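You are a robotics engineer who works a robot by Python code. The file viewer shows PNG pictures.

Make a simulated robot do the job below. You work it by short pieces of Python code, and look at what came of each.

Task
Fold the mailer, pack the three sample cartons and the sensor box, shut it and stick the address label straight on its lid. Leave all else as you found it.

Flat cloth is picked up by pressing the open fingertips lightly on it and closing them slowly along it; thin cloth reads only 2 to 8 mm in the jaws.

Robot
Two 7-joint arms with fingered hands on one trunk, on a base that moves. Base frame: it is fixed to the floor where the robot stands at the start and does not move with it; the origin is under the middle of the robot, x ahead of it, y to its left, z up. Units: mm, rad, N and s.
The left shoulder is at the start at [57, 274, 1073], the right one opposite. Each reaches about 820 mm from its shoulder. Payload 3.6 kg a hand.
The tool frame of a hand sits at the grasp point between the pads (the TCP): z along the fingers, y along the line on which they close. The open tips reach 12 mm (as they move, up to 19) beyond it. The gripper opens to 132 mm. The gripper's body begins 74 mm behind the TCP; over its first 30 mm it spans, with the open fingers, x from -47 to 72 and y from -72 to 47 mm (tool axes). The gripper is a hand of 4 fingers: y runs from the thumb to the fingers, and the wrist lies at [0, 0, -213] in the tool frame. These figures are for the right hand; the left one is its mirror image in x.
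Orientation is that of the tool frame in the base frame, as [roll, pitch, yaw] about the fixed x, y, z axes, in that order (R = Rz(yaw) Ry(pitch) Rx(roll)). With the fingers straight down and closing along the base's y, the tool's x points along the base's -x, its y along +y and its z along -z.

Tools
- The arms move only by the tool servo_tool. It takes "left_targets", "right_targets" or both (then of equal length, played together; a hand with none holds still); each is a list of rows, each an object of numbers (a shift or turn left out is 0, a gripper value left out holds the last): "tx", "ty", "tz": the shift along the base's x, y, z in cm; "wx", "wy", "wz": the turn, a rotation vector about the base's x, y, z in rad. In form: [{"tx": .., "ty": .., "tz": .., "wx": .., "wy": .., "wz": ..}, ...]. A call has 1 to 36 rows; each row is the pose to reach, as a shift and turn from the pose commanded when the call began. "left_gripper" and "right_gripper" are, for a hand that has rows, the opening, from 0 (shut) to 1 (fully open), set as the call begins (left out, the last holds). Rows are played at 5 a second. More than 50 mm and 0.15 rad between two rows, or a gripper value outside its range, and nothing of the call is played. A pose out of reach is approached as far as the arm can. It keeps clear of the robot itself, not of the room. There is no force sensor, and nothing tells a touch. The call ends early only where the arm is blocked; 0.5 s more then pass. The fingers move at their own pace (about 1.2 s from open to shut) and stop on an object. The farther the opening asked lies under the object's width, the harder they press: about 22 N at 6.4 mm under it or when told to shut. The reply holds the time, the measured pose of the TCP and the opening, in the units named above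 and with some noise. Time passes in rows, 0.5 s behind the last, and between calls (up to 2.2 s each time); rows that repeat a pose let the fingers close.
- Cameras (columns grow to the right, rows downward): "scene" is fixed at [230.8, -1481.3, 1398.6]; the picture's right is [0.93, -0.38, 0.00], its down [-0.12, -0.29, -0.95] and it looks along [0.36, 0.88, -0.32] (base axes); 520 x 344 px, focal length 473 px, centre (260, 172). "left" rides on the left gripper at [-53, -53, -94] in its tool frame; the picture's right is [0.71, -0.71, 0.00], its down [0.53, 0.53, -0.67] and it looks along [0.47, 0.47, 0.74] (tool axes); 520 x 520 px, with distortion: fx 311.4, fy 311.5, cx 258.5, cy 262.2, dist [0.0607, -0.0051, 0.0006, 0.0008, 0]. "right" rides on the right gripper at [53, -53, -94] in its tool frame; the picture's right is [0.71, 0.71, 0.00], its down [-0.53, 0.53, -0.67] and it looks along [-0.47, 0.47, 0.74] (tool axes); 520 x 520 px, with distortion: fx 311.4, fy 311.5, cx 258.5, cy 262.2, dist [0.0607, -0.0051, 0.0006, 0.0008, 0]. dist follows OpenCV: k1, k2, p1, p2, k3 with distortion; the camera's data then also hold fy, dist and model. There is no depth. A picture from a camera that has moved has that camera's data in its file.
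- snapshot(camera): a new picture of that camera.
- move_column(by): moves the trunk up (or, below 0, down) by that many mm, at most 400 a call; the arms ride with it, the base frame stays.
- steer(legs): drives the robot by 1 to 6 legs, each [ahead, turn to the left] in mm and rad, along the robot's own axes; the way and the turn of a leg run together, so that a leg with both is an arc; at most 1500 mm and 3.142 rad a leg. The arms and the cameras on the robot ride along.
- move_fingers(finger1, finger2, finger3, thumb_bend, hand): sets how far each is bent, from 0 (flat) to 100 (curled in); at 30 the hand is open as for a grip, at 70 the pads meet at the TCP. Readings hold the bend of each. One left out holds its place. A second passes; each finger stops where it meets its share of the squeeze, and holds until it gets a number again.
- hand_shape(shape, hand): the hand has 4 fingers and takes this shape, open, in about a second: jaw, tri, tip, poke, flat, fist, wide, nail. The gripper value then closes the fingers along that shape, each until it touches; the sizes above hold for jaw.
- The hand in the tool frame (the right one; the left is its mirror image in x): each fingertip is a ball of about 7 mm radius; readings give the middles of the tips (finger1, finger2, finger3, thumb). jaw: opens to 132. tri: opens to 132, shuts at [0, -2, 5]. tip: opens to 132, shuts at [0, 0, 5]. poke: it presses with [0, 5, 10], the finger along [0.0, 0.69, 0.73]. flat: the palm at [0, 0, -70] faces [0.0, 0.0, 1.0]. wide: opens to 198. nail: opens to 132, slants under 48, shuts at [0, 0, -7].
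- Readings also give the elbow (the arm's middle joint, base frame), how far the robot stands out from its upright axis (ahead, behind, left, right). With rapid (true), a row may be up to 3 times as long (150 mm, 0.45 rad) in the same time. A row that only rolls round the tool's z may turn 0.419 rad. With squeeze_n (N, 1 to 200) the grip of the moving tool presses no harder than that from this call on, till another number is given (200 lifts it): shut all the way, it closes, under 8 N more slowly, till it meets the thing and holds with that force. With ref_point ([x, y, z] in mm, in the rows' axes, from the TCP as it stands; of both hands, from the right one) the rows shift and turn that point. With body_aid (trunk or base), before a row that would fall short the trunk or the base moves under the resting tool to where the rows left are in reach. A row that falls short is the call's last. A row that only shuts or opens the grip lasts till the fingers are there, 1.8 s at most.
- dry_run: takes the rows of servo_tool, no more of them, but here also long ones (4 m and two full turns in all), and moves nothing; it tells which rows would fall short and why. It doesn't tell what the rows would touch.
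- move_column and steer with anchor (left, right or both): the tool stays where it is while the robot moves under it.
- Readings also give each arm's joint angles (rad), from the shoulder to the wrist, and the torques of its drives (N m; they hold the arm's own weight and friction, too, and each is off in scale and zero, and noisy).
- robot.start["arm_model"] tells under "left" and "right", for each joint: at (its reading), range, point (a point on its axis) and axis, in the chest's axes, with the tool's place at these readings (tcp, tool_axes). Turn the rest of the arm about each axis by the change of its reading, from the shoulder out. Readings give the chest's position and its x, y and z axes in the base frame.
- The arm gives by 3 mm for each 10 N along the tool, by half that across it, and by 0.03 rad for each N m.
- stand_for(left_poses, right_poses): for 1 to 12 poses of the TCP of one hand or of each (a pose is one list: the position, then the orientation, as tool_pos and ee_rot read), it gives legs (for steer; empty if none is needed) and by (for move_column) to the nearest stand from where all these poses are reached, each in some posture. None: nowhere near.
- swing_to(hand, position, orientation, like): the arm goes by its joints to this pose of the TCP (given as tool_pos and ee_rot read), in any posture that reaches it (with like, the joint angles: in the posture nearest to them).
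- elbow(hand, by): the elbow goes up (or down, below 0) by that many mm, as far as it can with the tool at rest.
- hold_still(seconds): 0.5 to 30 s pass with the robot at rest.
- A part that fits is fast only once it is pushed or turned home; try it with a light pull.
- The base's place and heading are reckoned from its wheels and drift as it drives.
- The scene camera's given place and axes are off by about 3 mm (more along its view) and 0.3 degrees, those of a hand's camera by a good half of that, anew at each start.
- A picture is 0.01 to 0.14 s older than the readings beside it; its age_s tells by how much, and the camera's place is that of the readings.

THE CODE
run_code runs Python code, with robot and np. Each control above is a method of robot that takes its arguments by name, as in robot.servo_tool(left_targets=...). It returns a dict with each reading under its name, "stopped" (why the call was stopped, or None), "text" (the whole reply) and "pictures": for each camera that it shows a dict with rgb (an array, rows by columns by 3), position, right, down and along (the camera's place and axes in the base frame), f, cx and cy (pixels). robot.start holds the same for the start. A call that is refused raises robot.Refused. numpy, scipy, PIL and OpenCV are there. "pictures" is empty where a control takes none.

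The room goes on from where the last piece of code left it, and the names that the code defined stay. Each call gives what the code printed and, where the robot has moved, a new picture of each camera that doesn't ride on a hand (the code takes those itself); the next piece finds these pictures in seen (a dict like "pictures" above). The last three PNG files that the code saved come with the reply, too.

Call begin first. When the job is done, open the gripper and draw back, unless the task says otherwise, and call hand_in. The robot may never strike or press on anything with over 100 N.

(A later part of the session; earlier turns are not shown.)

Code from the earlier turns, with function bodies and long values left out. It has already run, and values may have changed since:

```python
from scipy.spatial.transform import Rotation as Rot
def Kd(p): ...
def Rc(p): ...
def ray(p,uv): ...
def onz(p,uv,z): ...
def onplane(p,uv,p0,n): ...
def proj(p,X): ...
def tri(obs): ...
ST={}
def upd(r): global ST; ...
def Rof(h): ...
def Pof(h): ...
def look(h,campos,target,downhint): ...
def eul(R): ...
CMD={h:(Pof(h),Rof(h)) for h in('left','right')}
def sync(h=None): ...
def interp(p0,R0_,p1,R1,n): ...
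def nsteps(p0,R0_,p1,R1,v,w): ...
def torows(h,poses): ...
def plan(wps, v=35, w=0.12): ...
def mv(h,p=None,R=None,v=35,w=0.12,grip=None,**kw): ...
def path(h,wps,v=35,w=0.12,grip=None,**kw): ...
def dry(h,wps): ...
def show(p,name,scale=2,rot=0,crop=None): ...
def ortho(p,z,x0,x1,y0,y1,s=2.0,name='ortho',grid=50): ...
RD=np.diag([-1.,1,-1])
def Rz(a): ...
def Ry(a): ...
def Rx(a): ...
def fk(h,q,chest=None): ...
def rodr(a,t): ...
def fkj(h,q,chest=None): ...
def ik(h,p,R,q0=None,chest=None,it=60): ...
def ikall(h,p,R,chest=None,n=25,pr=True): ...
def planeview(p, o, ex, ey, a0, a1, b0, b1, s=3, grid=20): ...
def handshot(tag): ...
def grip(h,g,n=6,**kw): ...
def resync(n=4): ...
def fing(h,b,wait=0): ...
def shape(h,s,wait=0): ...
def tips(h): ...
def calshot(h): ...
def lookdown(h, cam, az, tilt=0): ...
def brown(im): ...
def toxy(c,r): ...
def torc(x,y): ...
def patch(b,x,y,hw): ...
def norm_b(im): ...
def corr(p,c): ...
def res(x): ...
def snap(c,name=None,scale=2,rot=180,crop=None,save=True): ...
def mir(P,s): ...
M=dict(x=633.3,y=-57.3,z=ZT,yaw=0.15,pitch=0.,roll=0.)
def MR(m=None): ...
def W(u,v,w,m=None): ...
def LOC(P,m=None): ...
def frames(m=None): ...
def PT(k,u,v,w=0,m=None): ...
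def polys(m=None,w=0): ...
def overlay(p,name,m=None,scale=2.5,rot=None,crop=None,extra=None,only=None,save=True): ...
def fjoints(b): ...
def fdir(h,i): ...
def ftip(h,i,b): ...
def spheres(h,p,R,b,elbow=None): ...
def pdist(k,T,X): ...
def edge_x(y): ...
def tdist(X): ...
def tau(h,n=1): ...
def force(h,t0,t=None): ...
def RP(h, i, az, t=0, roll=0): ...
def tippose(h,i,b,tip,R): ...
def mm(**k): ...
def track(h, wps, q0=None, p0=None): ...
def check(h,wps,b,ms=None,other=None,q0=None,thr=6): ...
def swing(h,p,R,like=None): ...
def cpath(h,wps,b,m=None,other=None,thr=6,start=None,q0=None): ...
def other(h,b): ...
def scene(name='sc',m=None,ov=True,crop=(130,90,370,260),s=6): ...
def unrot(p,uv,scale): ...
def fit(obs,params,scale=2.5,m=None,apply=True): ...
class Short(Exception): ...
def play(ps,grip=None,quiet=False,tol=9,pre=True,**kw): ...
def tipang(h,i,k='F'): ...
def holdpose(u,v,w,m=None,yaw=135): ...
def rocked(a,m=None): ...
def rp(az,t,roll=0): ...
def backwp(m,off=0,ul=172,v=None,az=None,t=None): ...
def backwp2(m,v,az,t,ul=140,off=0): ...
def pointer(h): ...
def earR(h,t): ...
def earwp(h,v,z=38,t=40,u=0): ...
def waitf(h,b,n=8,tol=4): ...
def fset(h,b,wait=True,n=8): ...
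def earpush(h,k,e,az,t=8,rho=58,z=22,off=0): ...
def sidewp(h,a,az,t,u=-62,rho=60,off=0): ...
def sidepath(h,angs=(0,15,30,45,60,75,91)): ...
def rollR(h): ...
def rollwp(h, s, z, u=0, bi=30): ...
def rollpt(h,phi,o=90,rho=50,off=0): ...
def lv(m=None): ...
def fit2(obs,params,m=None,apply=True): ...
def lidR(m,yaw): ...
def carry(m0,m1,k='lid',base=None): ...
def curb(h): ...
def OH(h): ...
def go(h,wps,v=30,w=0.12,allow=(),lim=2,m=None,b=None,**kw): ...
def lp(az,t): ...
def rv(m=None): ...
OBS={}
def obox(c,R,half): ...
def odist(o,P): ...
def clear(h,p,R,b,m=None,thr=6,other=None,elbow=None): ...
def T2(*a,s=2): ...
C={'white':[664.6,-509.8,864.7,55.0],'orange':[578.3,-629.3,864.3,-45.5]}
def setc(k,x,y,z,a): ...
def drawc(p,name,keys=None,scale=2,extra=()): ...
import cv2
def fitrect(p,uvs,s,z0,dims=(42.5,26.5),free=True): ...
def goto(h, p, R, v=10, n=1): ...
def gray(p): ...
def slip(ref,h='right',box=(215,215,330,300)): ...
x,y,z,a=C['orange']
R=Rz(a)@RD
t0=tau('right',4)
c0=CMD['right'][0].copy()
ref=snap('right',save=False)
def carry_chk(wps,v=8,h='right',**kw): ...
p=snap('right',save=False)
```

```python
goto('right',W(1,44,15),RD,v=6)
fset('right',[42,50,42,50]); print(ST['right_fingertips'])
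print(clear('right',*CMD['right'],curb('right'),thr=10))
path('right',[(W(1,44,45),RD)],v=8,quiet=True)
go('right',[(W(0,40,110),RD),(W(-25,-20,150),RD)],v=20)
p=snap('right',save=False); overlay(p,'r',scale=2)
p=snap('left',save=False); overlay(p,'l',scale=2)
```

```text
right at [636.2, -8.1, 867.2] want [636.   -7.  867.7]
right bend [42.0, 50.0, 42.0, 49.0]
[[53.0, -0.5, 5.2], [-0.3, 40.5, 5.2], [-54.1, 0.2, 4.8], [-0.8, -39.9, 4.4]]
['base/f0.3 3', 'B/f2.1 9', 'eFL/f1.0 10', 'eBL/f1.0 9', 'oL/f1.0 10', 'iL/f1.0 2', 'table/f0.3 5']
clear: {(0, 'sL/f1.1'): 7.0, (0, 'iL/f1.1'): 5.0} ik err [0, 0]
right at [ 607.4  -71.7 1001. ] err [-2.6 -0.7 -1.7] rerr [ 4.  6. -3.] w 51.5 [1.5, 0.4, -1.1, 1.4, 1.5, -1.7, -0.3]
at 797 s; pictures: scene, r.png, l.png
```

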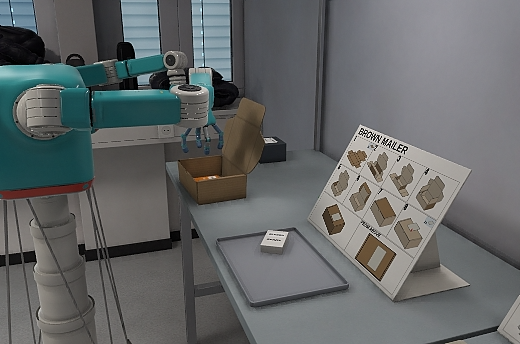

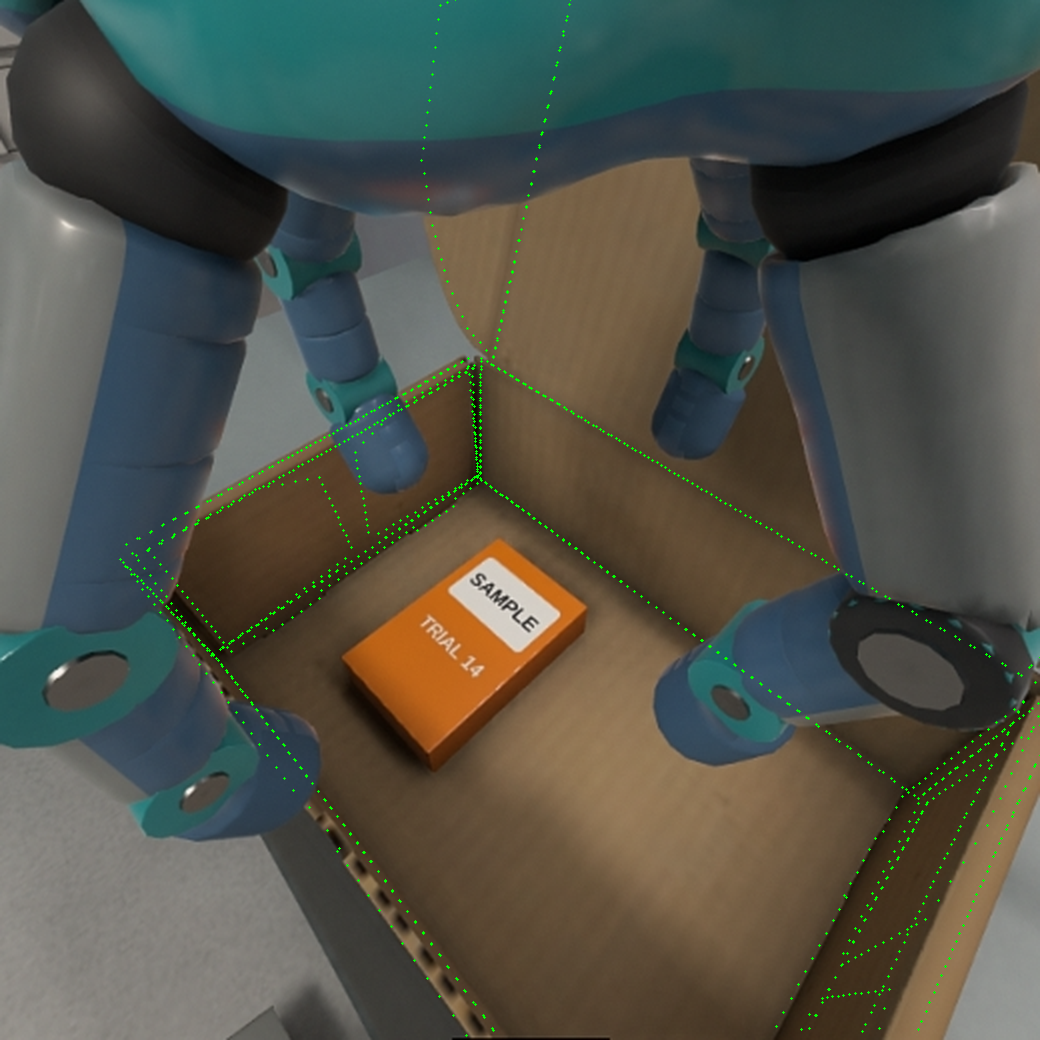

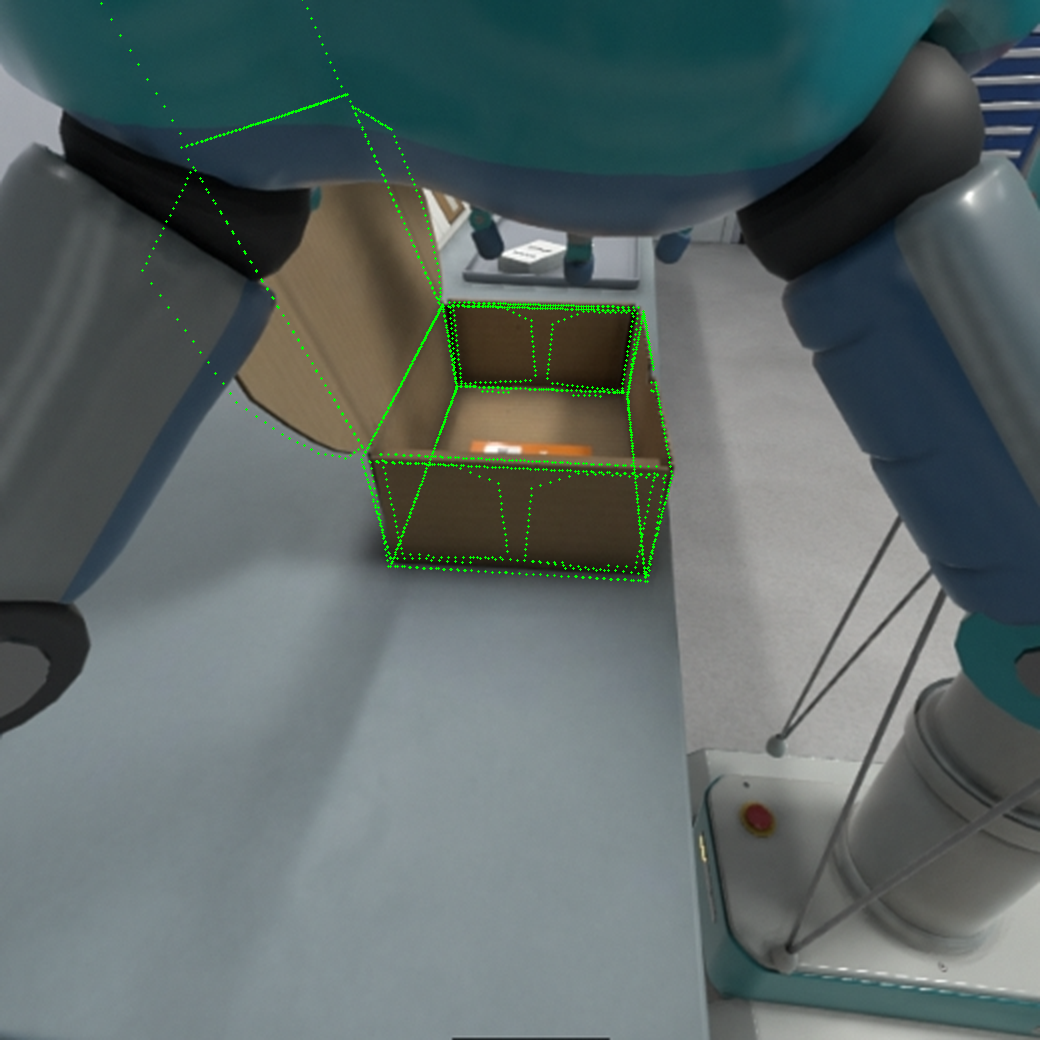

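```python
pp,RR=lookdown('right',(700,-300,1110),0,-8)
go('right',[((590,-250,1020),RD),(pp,RR)],v=35)
shape('right','wide',1.0)
pA=snap('right','r',scale=2)
ortho(pA,870,820,1200,-480,-120,s=2.5,name='o1')
def pose6(p,R): return [*map(float,p),*map(float,Rot.from_matrix(R).as_euler('xyz'))]
print(robot.stand_for(right_poses=[pose6((1065,-285,865),RD)])['text'])
print(robot.stand_for(right_poses=[pose6((1065,-285,865),RD),pose6((935,-335,865),Rz(-30)@RD),pose6(W(0,-44,15),RD),pose6(W(0,44,105),RD)])['text'])
```

```text
clear: {(1, 'dR/f1.1'): 4.0} ik err [0, 0]
right at [ 787.5 -299.9 1024.8] err [-0.7 -2.2 -1.4] rerr [ 0. -1.  2.] w 51.5 [1.5, 0.6, -1.1, 0.9, 1.4, -1.6, -0.3]
legs: [[300.0, 0.0], [0.0, 0.524]]
by: 0.0
legs: [[0.0, -0.244], [309.2, 0.0], [0.0, 0.768]]
by: 0.0
at 802 s; pictures: scene, r.png, o1.png
```

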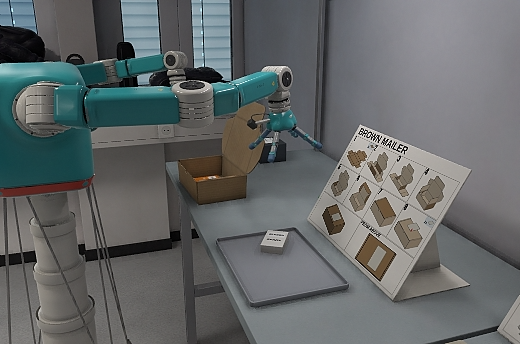

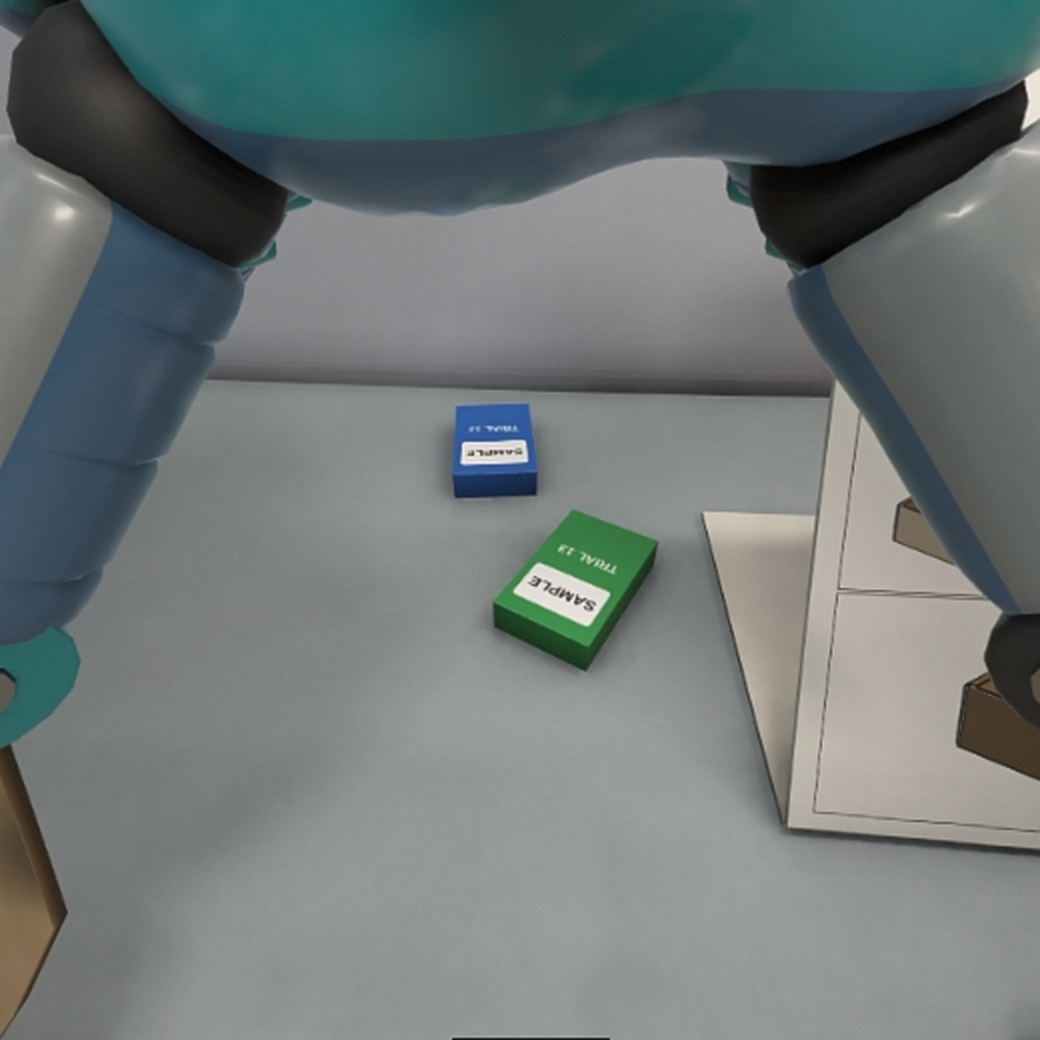

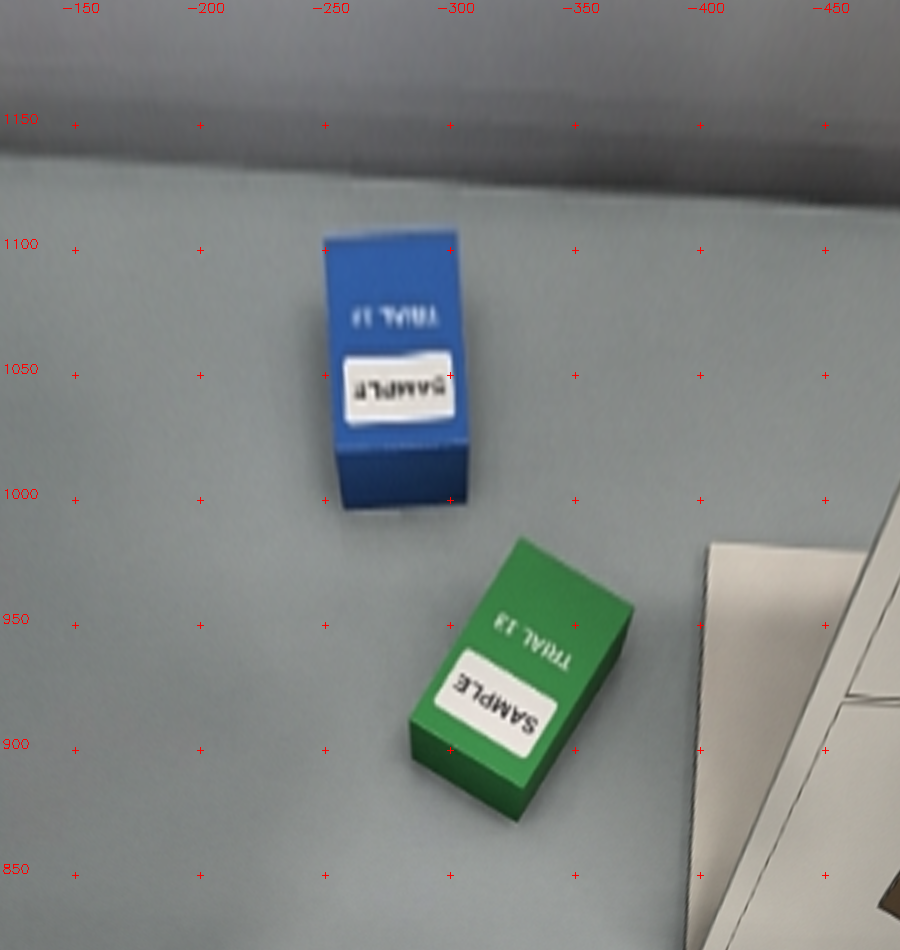

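```python
Xb,e=fitrect(pA,[(456,406),(528,403),(537,472),(452,473)],2,870,free=False); print(Xb,e)
Xg,e=fitrect(pA,[(575,509),(659,542),(589,648),(493,604)],2,870,free=False); print(Xg,e)
ps=snap('scene',save=False)
for uv in [(170,240),(100,250),(60,255)]: print(uv,np.round(onz(ps,uv,0)))
def ony(p,uv,y):
    o,v=ray(p,uv); return o+v*(y-o[1])/v[1]
for uv,y in [((93,185),-160),((50,195),-250),((92,80),-160),((68,220),-100),((92,260),-160)]: print(uv,np.round(ony(ps,uv,y)))
shape('right','jaw',0.3); grip('right',0.5)
pp,RR=lookdown('right',(640,-400,1050),150,-35)
print(np.round(pp),[ (round(t[1]),np.round(t[0],1).tolist()) for t in track('right',[(pp,RR)])])
scene('sc',ov=False,crop=(0,0,260,344),s=4)
```

```text
[1062.2 -278.4  871.1    3.1    0.     0. ] 0.6
[ 931.8 -328.8  872.4  -31.7    0.     0. ] 0.5
(170, 240) [ 742. 1315.    0.]
(100, 250) [ 308. 1344.    0.]
(60, 255) [  77. 1369.    0.]
(93, 185) [ 269. -160.  946.]
(50, 195) [ 162. -250.  965.]
(92, 80) [ 297. -160. 1235.]
(68, 220) [ 191. -100.  828.]
(92, 260) [ 242. -160.  717.]
Traceback (most recent call last):
  File "code117", line 8, in <module>
    shape('right','jaw',0.3); grip('right',0.5)
    ~~~~~^^^^^^^^^^^^^^^^^^^
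  File "code16", line 16, in shape
    if wait: r=upd(robot.hold_still(seconds=wait))
                   ~~~~~~~~~~~~~~~~^^^^^^^^^^^^^^
Refused: 0.3 is not a number from 0.5 to 30
at 803 s; pictures: scene
```

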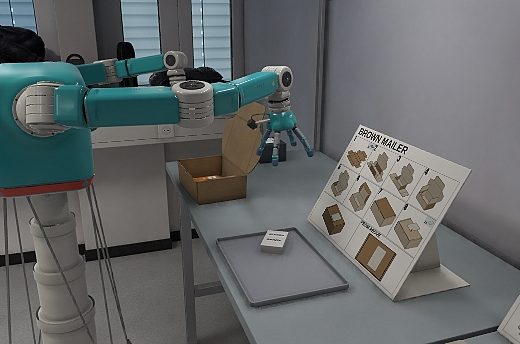

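```python
grip('right',0.5); shape('left','jaw',0.5); grip('left',0.5)
go('right',[((700,-340,1040),RD),((560,-520,1040),Rz(-30)@RD),((320,-620,1040),Rz(-40)@RD)],v=45)
go('left',[((480,270,1040),CMD['left'][1])],v=40)
r=upd(robot.move_column(by=30)); resync()
print(ST['chest position'],ST['stands out'],ST['left_elbow'],ST['right_elbow'])
r=upd(robot.steer(legs=[[140,0]])); print(r['stopped'],ST['robot x, y, heading']); resync()
scene('sc',ov=True,crop=(0,40,360,300),s=4)
```

```text
clear: {} ik err [0, 0, 0]
right at [ 317.9 -620.5 1041.9] err [-2.1 -0.5  1.9] rerr [7. 2. 2.] w 65.4 [0.9, 2.5, -1.3, 2.2, 2.1, -1.1, -1.0]
clear: {} ik err [0]
left at [ 479.6  272.2 1037.7] err [-0.4  2.2 -2.3] rerr [ 3. -1. -1.] w 65.8 [0.9, 1.6, -0.7, 2.3, 1.8, -1.4, -1.4]
left shift [ 0.2  1.4 28.5] sd [0. 0. 0.]
right shift [-1.8 -0.7 29.9] sd [0. 0. 0.]
[148.5, -62.9, 1214.8] [392.0, 253.0, 643.0, 617.0] [278.9, 514.7, 1239.3] [65.9, -564.0, 1415.1]
None [286.6, -60.9, 0.01]
left shift [141.9   1.    1. ] sd [0.2 0.  0.1]
right shift [141.5   0.8  -0.3] sd [0.3 0.6 0.1]
at 824 s; pictures: scene, sc.png
```

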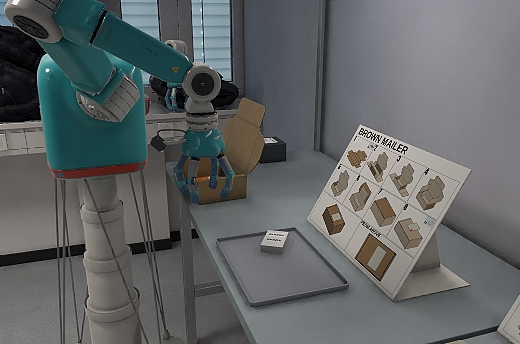

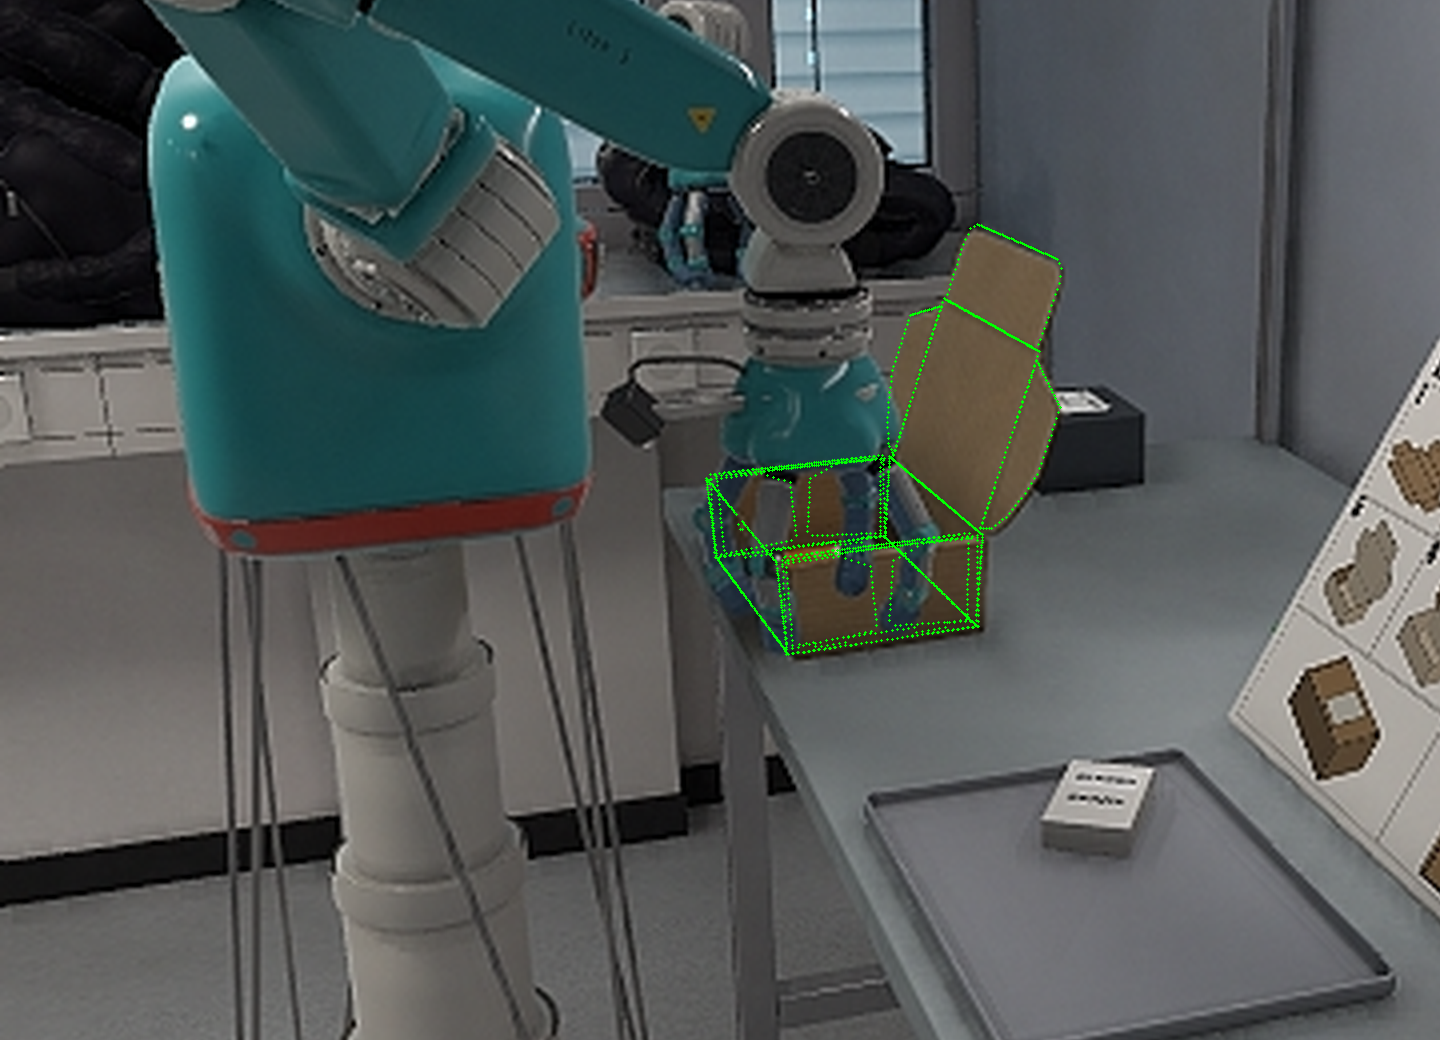

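```python
r=upd(robot.steer(legs=[[0,0.69]])); print(r['stopped'],ST['robot x, y, heading']); resync()
setc('blue',1063.5,-278.4,860.2,3.1); setc('green',934,-329,860.2,-31.5); CH=np.array([42.5,26.5,10.]); 
for k in list(C): setc(k,*C[k])
OBS['stand']=obox([915,-610,851],Rz(-2.7),[95,210,2]); OBS['stand2']=obox([960,-610,950],Rz(-2.7),[50,130,100])
OBS['wall']=obox([1215,-280,1200],Rz(-3.4),[50,1000,600])
print(ST['chest position'],CMD['right'][0],ST['right_elbow'])
wps=[((830,-320,1040),RD),((900,-300,1000),RD),((934,-329,900),Rz(-31.5)@RD),((934,-329,865),Rz(-31.5)@RD),((934,-329,878),Rz(-31.5)@RD),((770,-320,878),RD),((1063,-278,920),Rz(3)@RD),((1063,-278,865),Rz(3)@RD)]
check('right',wps,[40]*4,thr=30)
print(robot.dry_run(right_targets=torows('right',[(np.array(p,float),R) for p,R in wps]))['text'])
```

```text
None [297.4, -78.7, 0.716]
left shift [-288.4  123.2   -0.5] sd [0. 0. 0.]
right shift [334.2 236.   -0.7] sd [0.  0.1 0.2]
[300.3, -73.0, 1215.8] [ 794. -384. 1069.] [562.4, -502.6, 1416.0]
0 [ 830 -320 1040] e0 [0.9, 2.2, -1.2, 2.2, 1.9, -1.1, -0.7] []
1 [ 900 -300 1000] e0 [0.8, 2.0, -1.2, 1.9, 1.8, -1.1, -0.7] []
2 [ 934 -329  900] e0 [0.7, 1.8, -1.3, 1.7, 1.8, -0.9, -0.3] ['board/wr-213 21', 'c_green/f0.3 21']
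3 [ 934 -329  865] e0 [0.7, 1.7, -1.3, 1.6, 1.7, -0.9, -0.3] ['table/f0.3 3', 'board/wr-213 18', 'stand/f3.2 15', 'c_green/f0.3 7']
4 [ 934 -329  878] e0 [0.7, 1.7, -1.3, 1.7, 1.8, -0.9, -0.3] ['table/f0.3 16', 'board/wr-213 19', 'stand/f3.3 22', 'c_green/f0.3 7']
5 [ 770 -320  878] e0 [0.5, 2.0, -1.4, 2.3, 1.3, -0.7, -0.2] ['table/f0.3 16']
6 [1063 -278  920] e0 [0.9, 1.4, -1.2, 1.0, 1.7, -1.3, -1.2] []
7 [1063 -278  865] e0 [0.8, 1.3, -1.2, 0.8, 1.7, -1.2, -1.2] ['table/f0.3 3', 'c_blue/f2.3 7']
every row is in reach
right fingertips at the last pose, as now bent (base frame): [[1023.0, -280.0, 860.0], [1061.0, -239.0, 860.0], [1102.0, -276.0, 859.0], [1065.0, -318.0, 860.0]]
at 828 s; pictures: scene
```

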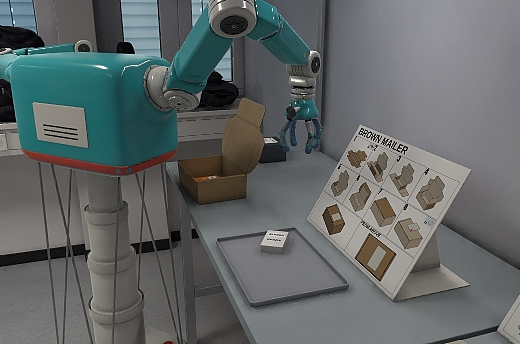

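```python
pp,RR=lookdown('right',(800,-290,1110),0,0)
go('right',[(pp,RR)],v=30)
grip('right',1.0)
pA=snap('right','r',scale=2)
ortho(pA,870,800,1150,-480,-180,s=3,name='o1')
```

```text
clear: {} ik err [0]
right at [ 874.5 -288.  1014. ] err [-1.2 -0.3 -0.7] rerr [-3.  2. -5.] w 65.4 [0.7, 2.0, -1.0, 2.0, 1.9, -1.1, 0.2]
at 832 s; pictures: scene, r.png, o1.png
```

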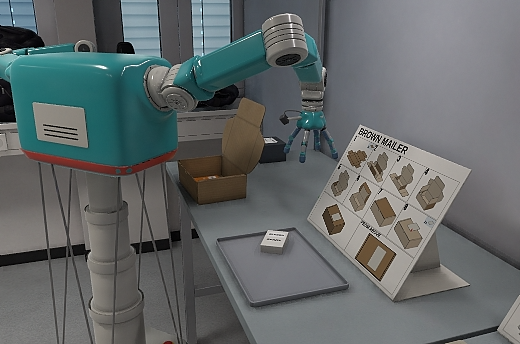

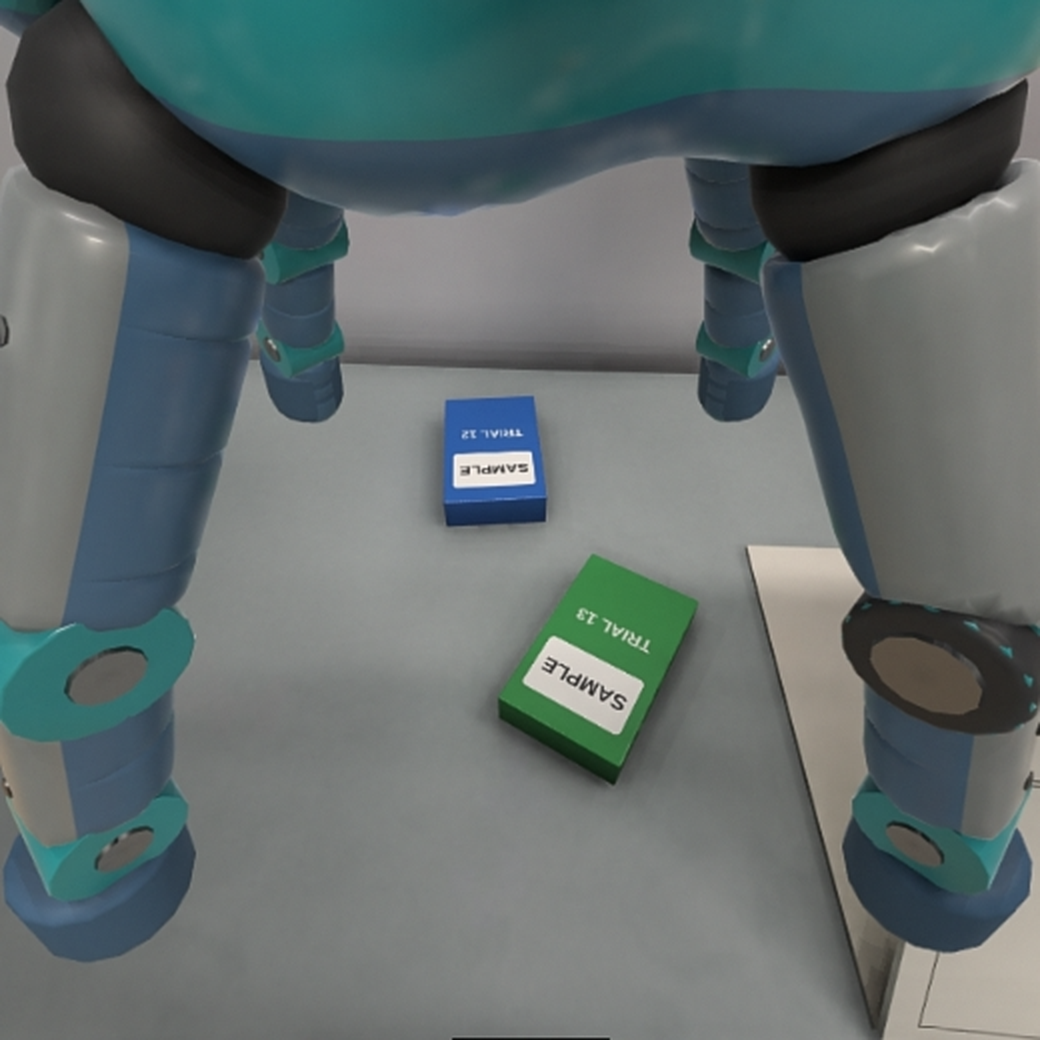

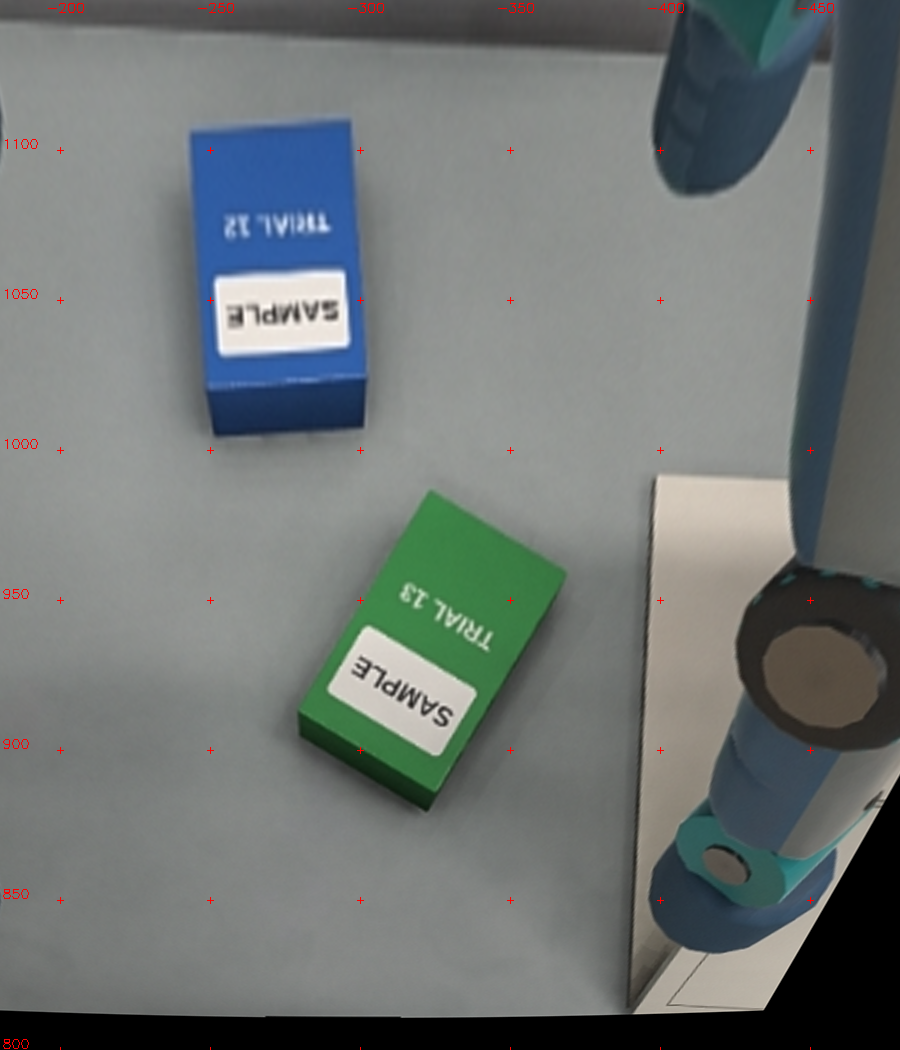

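```python
def shiftworld(dx,dy,dyaw=0,about=(635,-51)):
    Rr=Rz(dyaw); a=np.array([*about,0.]); d=np.array([dx,dy,0.])
    f=lambda c: Rr@(np.array(c,float)-a)+a+d
    for k,(c,R,hf) in list(OBS.items()): OBS[k]=(f(c),Rr@R,hf)
    for k in C: c=f(C[k][:3]); C[k]=[*c,C[k][3]+dyaw]
    c=f([M['x'],M['y'],0]); M.update(x=c[0],y=c[1],yaw=M['yaw']+dyaw)
shiftworld(1.5,5)
setc('blue',1066,-272.9,860.2,3.5); setc('green',935.8,-324.1,860.2,-31)
grip('right',0.78)
x,y,z,a=C['green']; R=Rz(a)@RD
go('right',[((900,-290,930),R),((x,y,900),R)],v=15,w=0.08)
p=snap('right',save=False); drawc(p,'r',['green'])
scene('sc',ov=False,crop=(230,20,430,200),s=6)
print(ST['right_elbow'])
```

```text
clear: {} ik err [0, 0]
right at [ 932.9 -323.9  899. ] err [-2.9  0.2 -1. ] rerr [ 3.  3. -2.] w 101.6 [0.5, 1.8, -1.1, 1.7, 1.8, -1.0, -0.3]
[739.0, -470.6, 1269.8]
at 837 s; pictures: scene, r.png, sc.png
```

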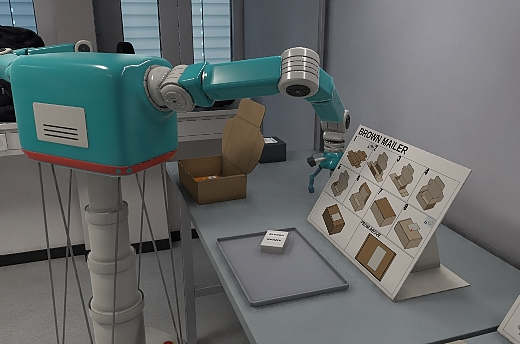

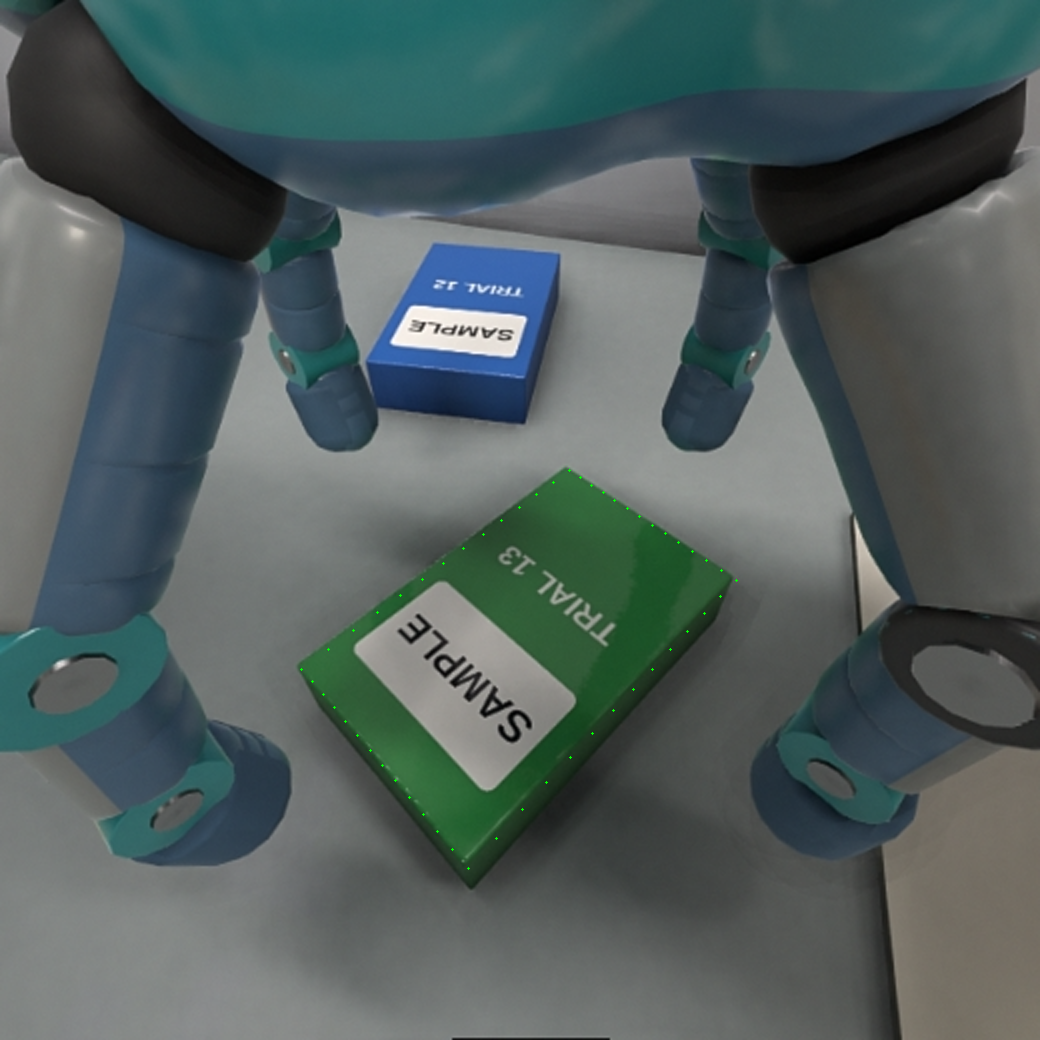

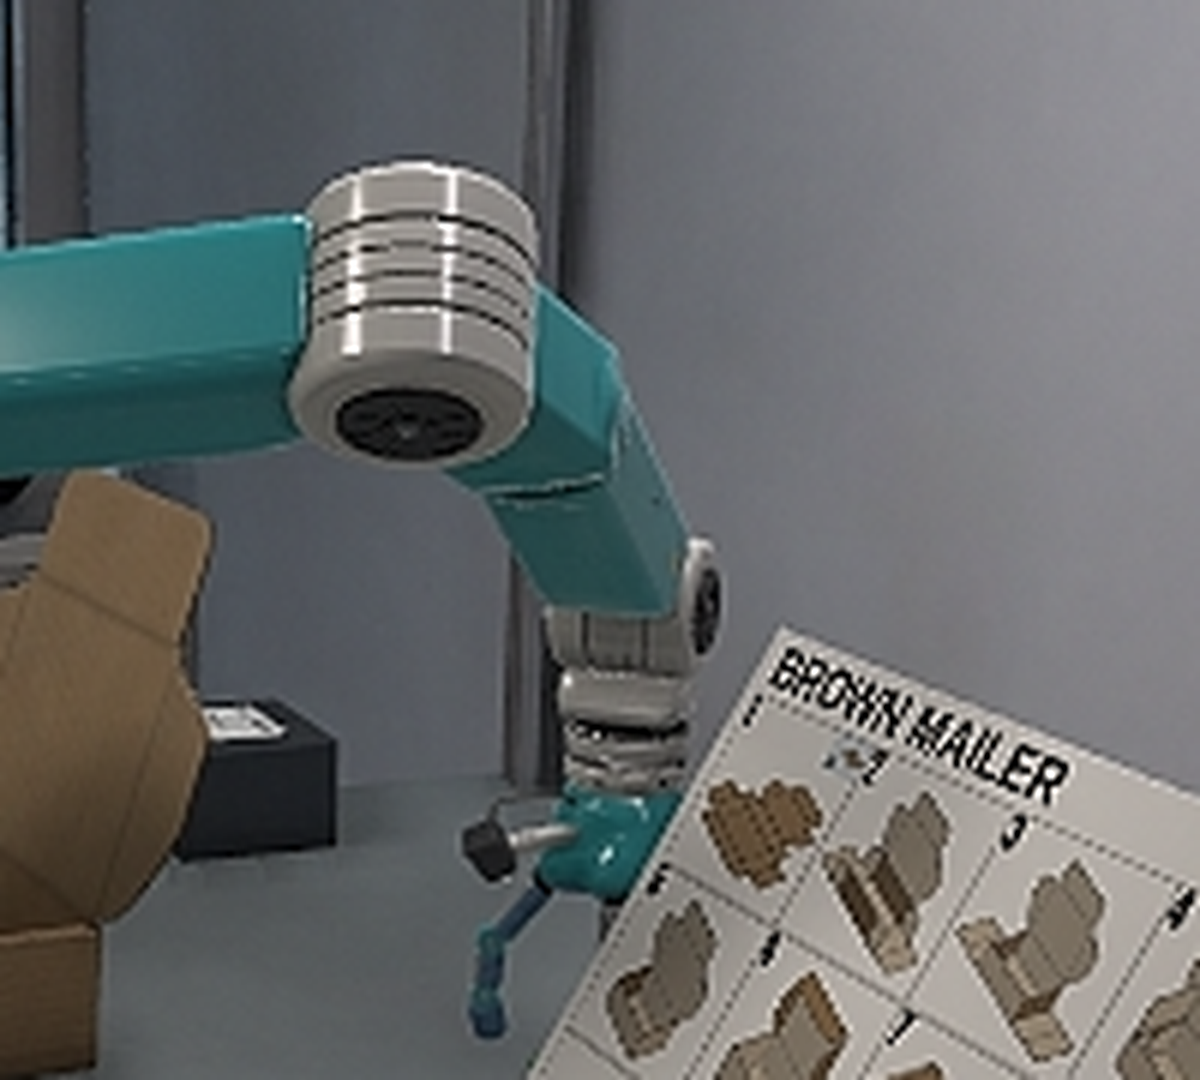

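```python
def pick(k,R=None,zoff=4.3,h='right'):
    x,y,z,a=C[k]; R=Rz(a)@RD if R is None else R
    goto(h,(x,y,z+zoff),R,v=8)
    grip(h,0.0,n=14,squeeze_n=200)
    print(ST[h+'_bend'],ST[h+'_fingertips'])
    upd(robot.hold_still(seconds=1))
    global ref
    ref=snap(h,save=False); OBS.pop('c_'+k); C.pop(k)
    path(h,[(CMD[h][0]+[0,0,12],R)],v=4,quiet=True); slip(ref,h)
def put(k,p,R,a,h='right',rel=(42,50,42,50),up=35):
    goto(h,p,R,v=5)
    fset(h,list(rel))
    path(h,[(CMD[h][0]+[0,0,up],R)],v=8,quiet=True)
    setc(k,p[0],p[1],p[2]-4.3,a)
pick('green')
R=CMD['right'][1]
carry_chk([((880,-295,877),R),((775,-325,877),RD)],v=8)
put('green',(775,-325,864.5),RD,0)
p=snap('right',save=False); drawc(p,'r',['green'])
```

```text
right at [934.9, -324.9, 865.3] want [ 935.8 -324.1  864.5]
[46.0, 56.0, 46.0, 55.0] [[46.1, 0.2, 4.8], [-0.3, 30.0, 5.6], [-45.1, -0.1, 4.4], [-0.1, -29.8, 4.2]]
  shift px 0 0 ncc 0.99 [46.0, 56.0, 46.0, 55.0] 59.1
clear: {} ik err [0]
  shift px 0 0 ncc 0.95 [46.0, 56.0, 46.0, 55.0] 58.8
clear: {} ik err [0]
  shift px 0 0 ncc 0.73 [46.0, 56.0, 46.0, 55.0] 58.8
right at [774.8, -325.0, 864.7] want [ 775.  -325.   864.5]
right bend [42.0, 50.0, 42.0, 49.0]
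at 855 s; pictures: scene, r.png
```

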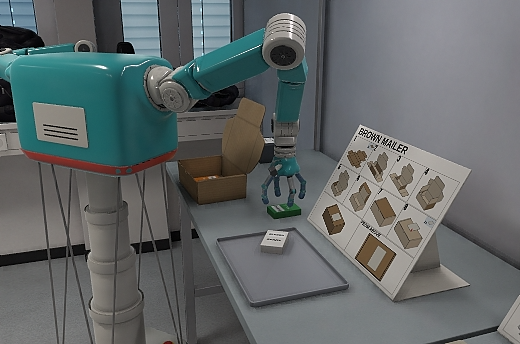

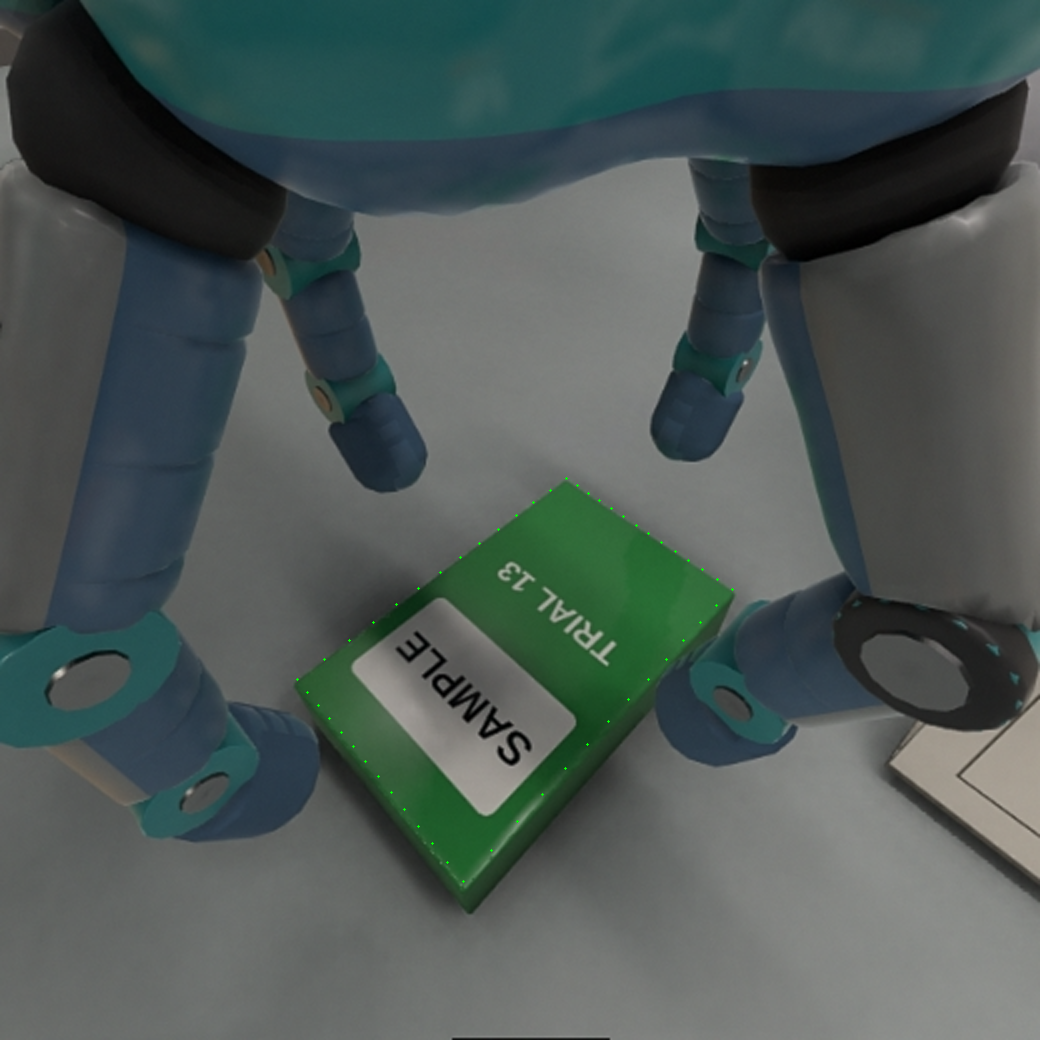

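```python
cb=ony(ps,(360.3,124),-408); print('board corner',np.round(cb))
a=np.array([815,-394,850.]); ey=np.array([0.048,0.9988,0]); ex=np.array([ey[1],-ey[0],0]); up=ex*(cb[0]-815+0)+np.array([0,0,cb[2]-850]); L=np.linalg.norm(up); up/=L
OBS['board']=obox(a-ey*210+up*L/2,np.c_[up,ey,np.cross(up,ey)],[L/2+3,210,5])
def now(h='right',thr=45): print('  now',h,ST[h+'_elbow'],clear(h,Pof(h),Rof(h),curb(h),None,thr,None,np.array(ST[h+'_elbow'])))
grip('right',0.78)
x,y,z,a=C['blue']; R=Rz(a)@RD
for pt in [(850,-290,930),(950,-265,930),(1020,-265,925),(x,y,900)]:
    go('right',[(pt,R)],v=20,quiet=True); now()
p=snap('right',save=False); drawc(p,'r',['blue'])
```

```text
board corner [ 968. -408. 1112.]
clear: {} ik err [0]
  now right [716.6, -479.3, 1314.3] ['board/f3.1 38']
clear: {} ik err [0]
  now right [758.9, -448.4, 1252.5] []
clear: {} ik err [0]
  now right [787.3, -417.4, 1217.6] ['c_blue/f2.3 41']
clear: {} ik err [0]
  now right [803.0, -369.2, 1182.2] ['table/f2.3 38', 'c_blue/f2.3 22', 'wall/f2.1 31']
at 863 s; pictures: scene, r.png
```

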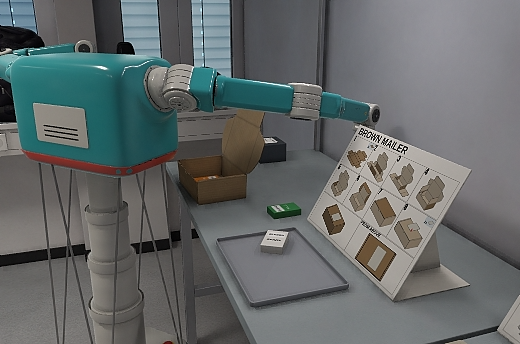

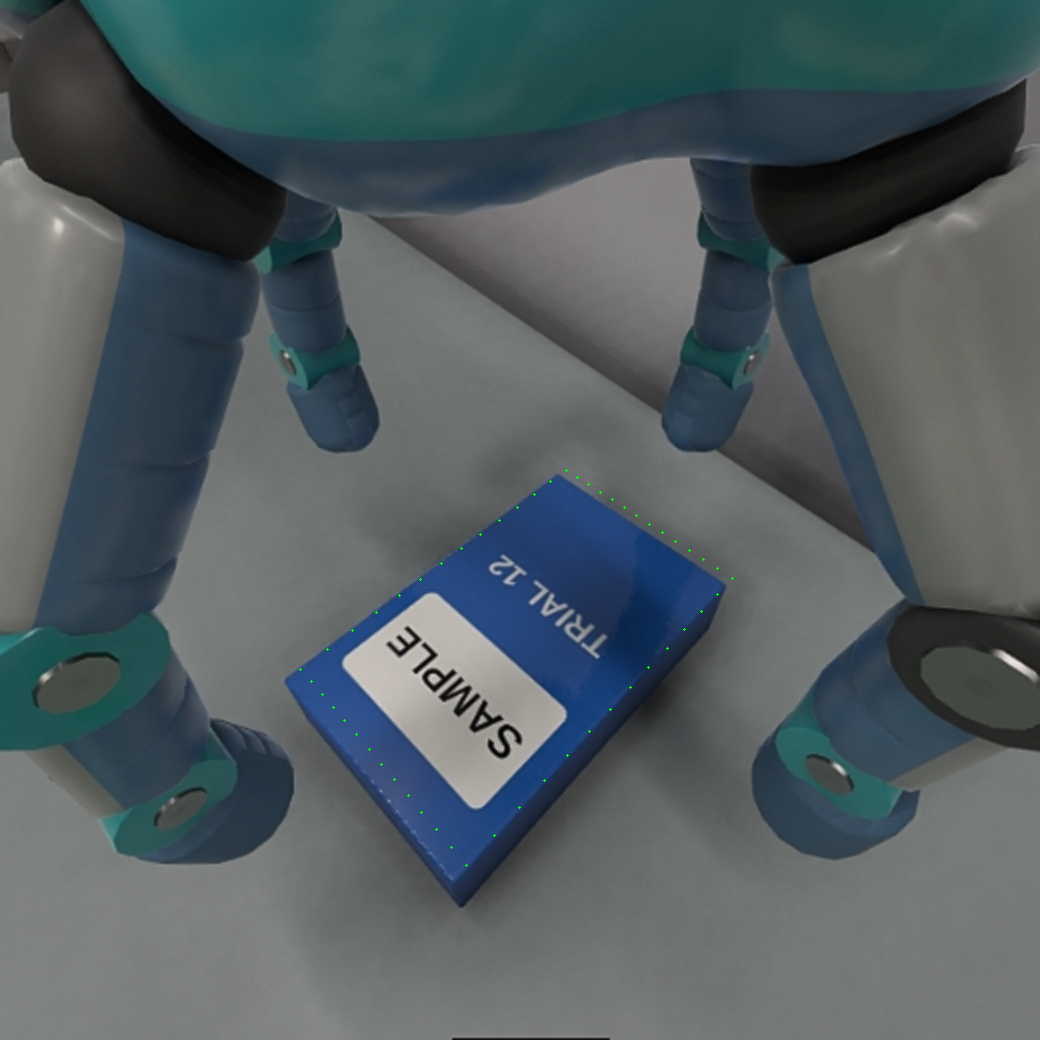

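```python
X,e=fitrect(p,[(558,474),(727,586),(461,876),(285,680)],2,870,free=False); print(X,e)
setc('blue',X[0],X[1],860.2,X[3])
pick('blue'); now()
R=CMD['right'][1]
carry_chk([((970,-262,877),R),((875,-255,877),RD)],v=8); now()
put('blue',(875,-255,864.5),RD,0)
p=snap('right',save=False); drawc(p,'r',['blue'])
```

```text
[1063.4 -273.2  870.3    4.1    0.     0. ] 2.2
right at [1063.5, -274.3, 864.6] want [1063.4 -273.2  864.5]
[46.0, 57.0, 46.0, 55.0] [[45.7, -0.5, 4.2], [-0.5, 29.3, 5.2], [-47.7, -0.2, 4.7], [-0.1, -30.1, 5.3]]
  shift px 0 0 ncc 1.00 [46.0, 57.0, 46.0, 55.0] 60.0
  now right [802.1, -368.3, 1172.6] ['table/f1.3 14', 'board/fore 44', 'wall/f2.0 37']
clear: {} ik err [0]
  shift px 0 0 ncc 0.98 [47.0, 57.0, 46.0, 55.0] 58.9
clear: {} ik err [0]
  shift px 1 0 ncc 0.84 [47.0, 57.0, 46.0, 55.0] 58.9
  now right [748.4, -465.2, 1253.5] ['table/f1.3 16', 'c_green/f0.2 36']
right at [874.5, -256.0, 865.1] want [ 875.  -255.   864.5]
right bend [42.0, 50.0, 42.0, 49.0]
at 881 s; pictures: scene, r.png
```

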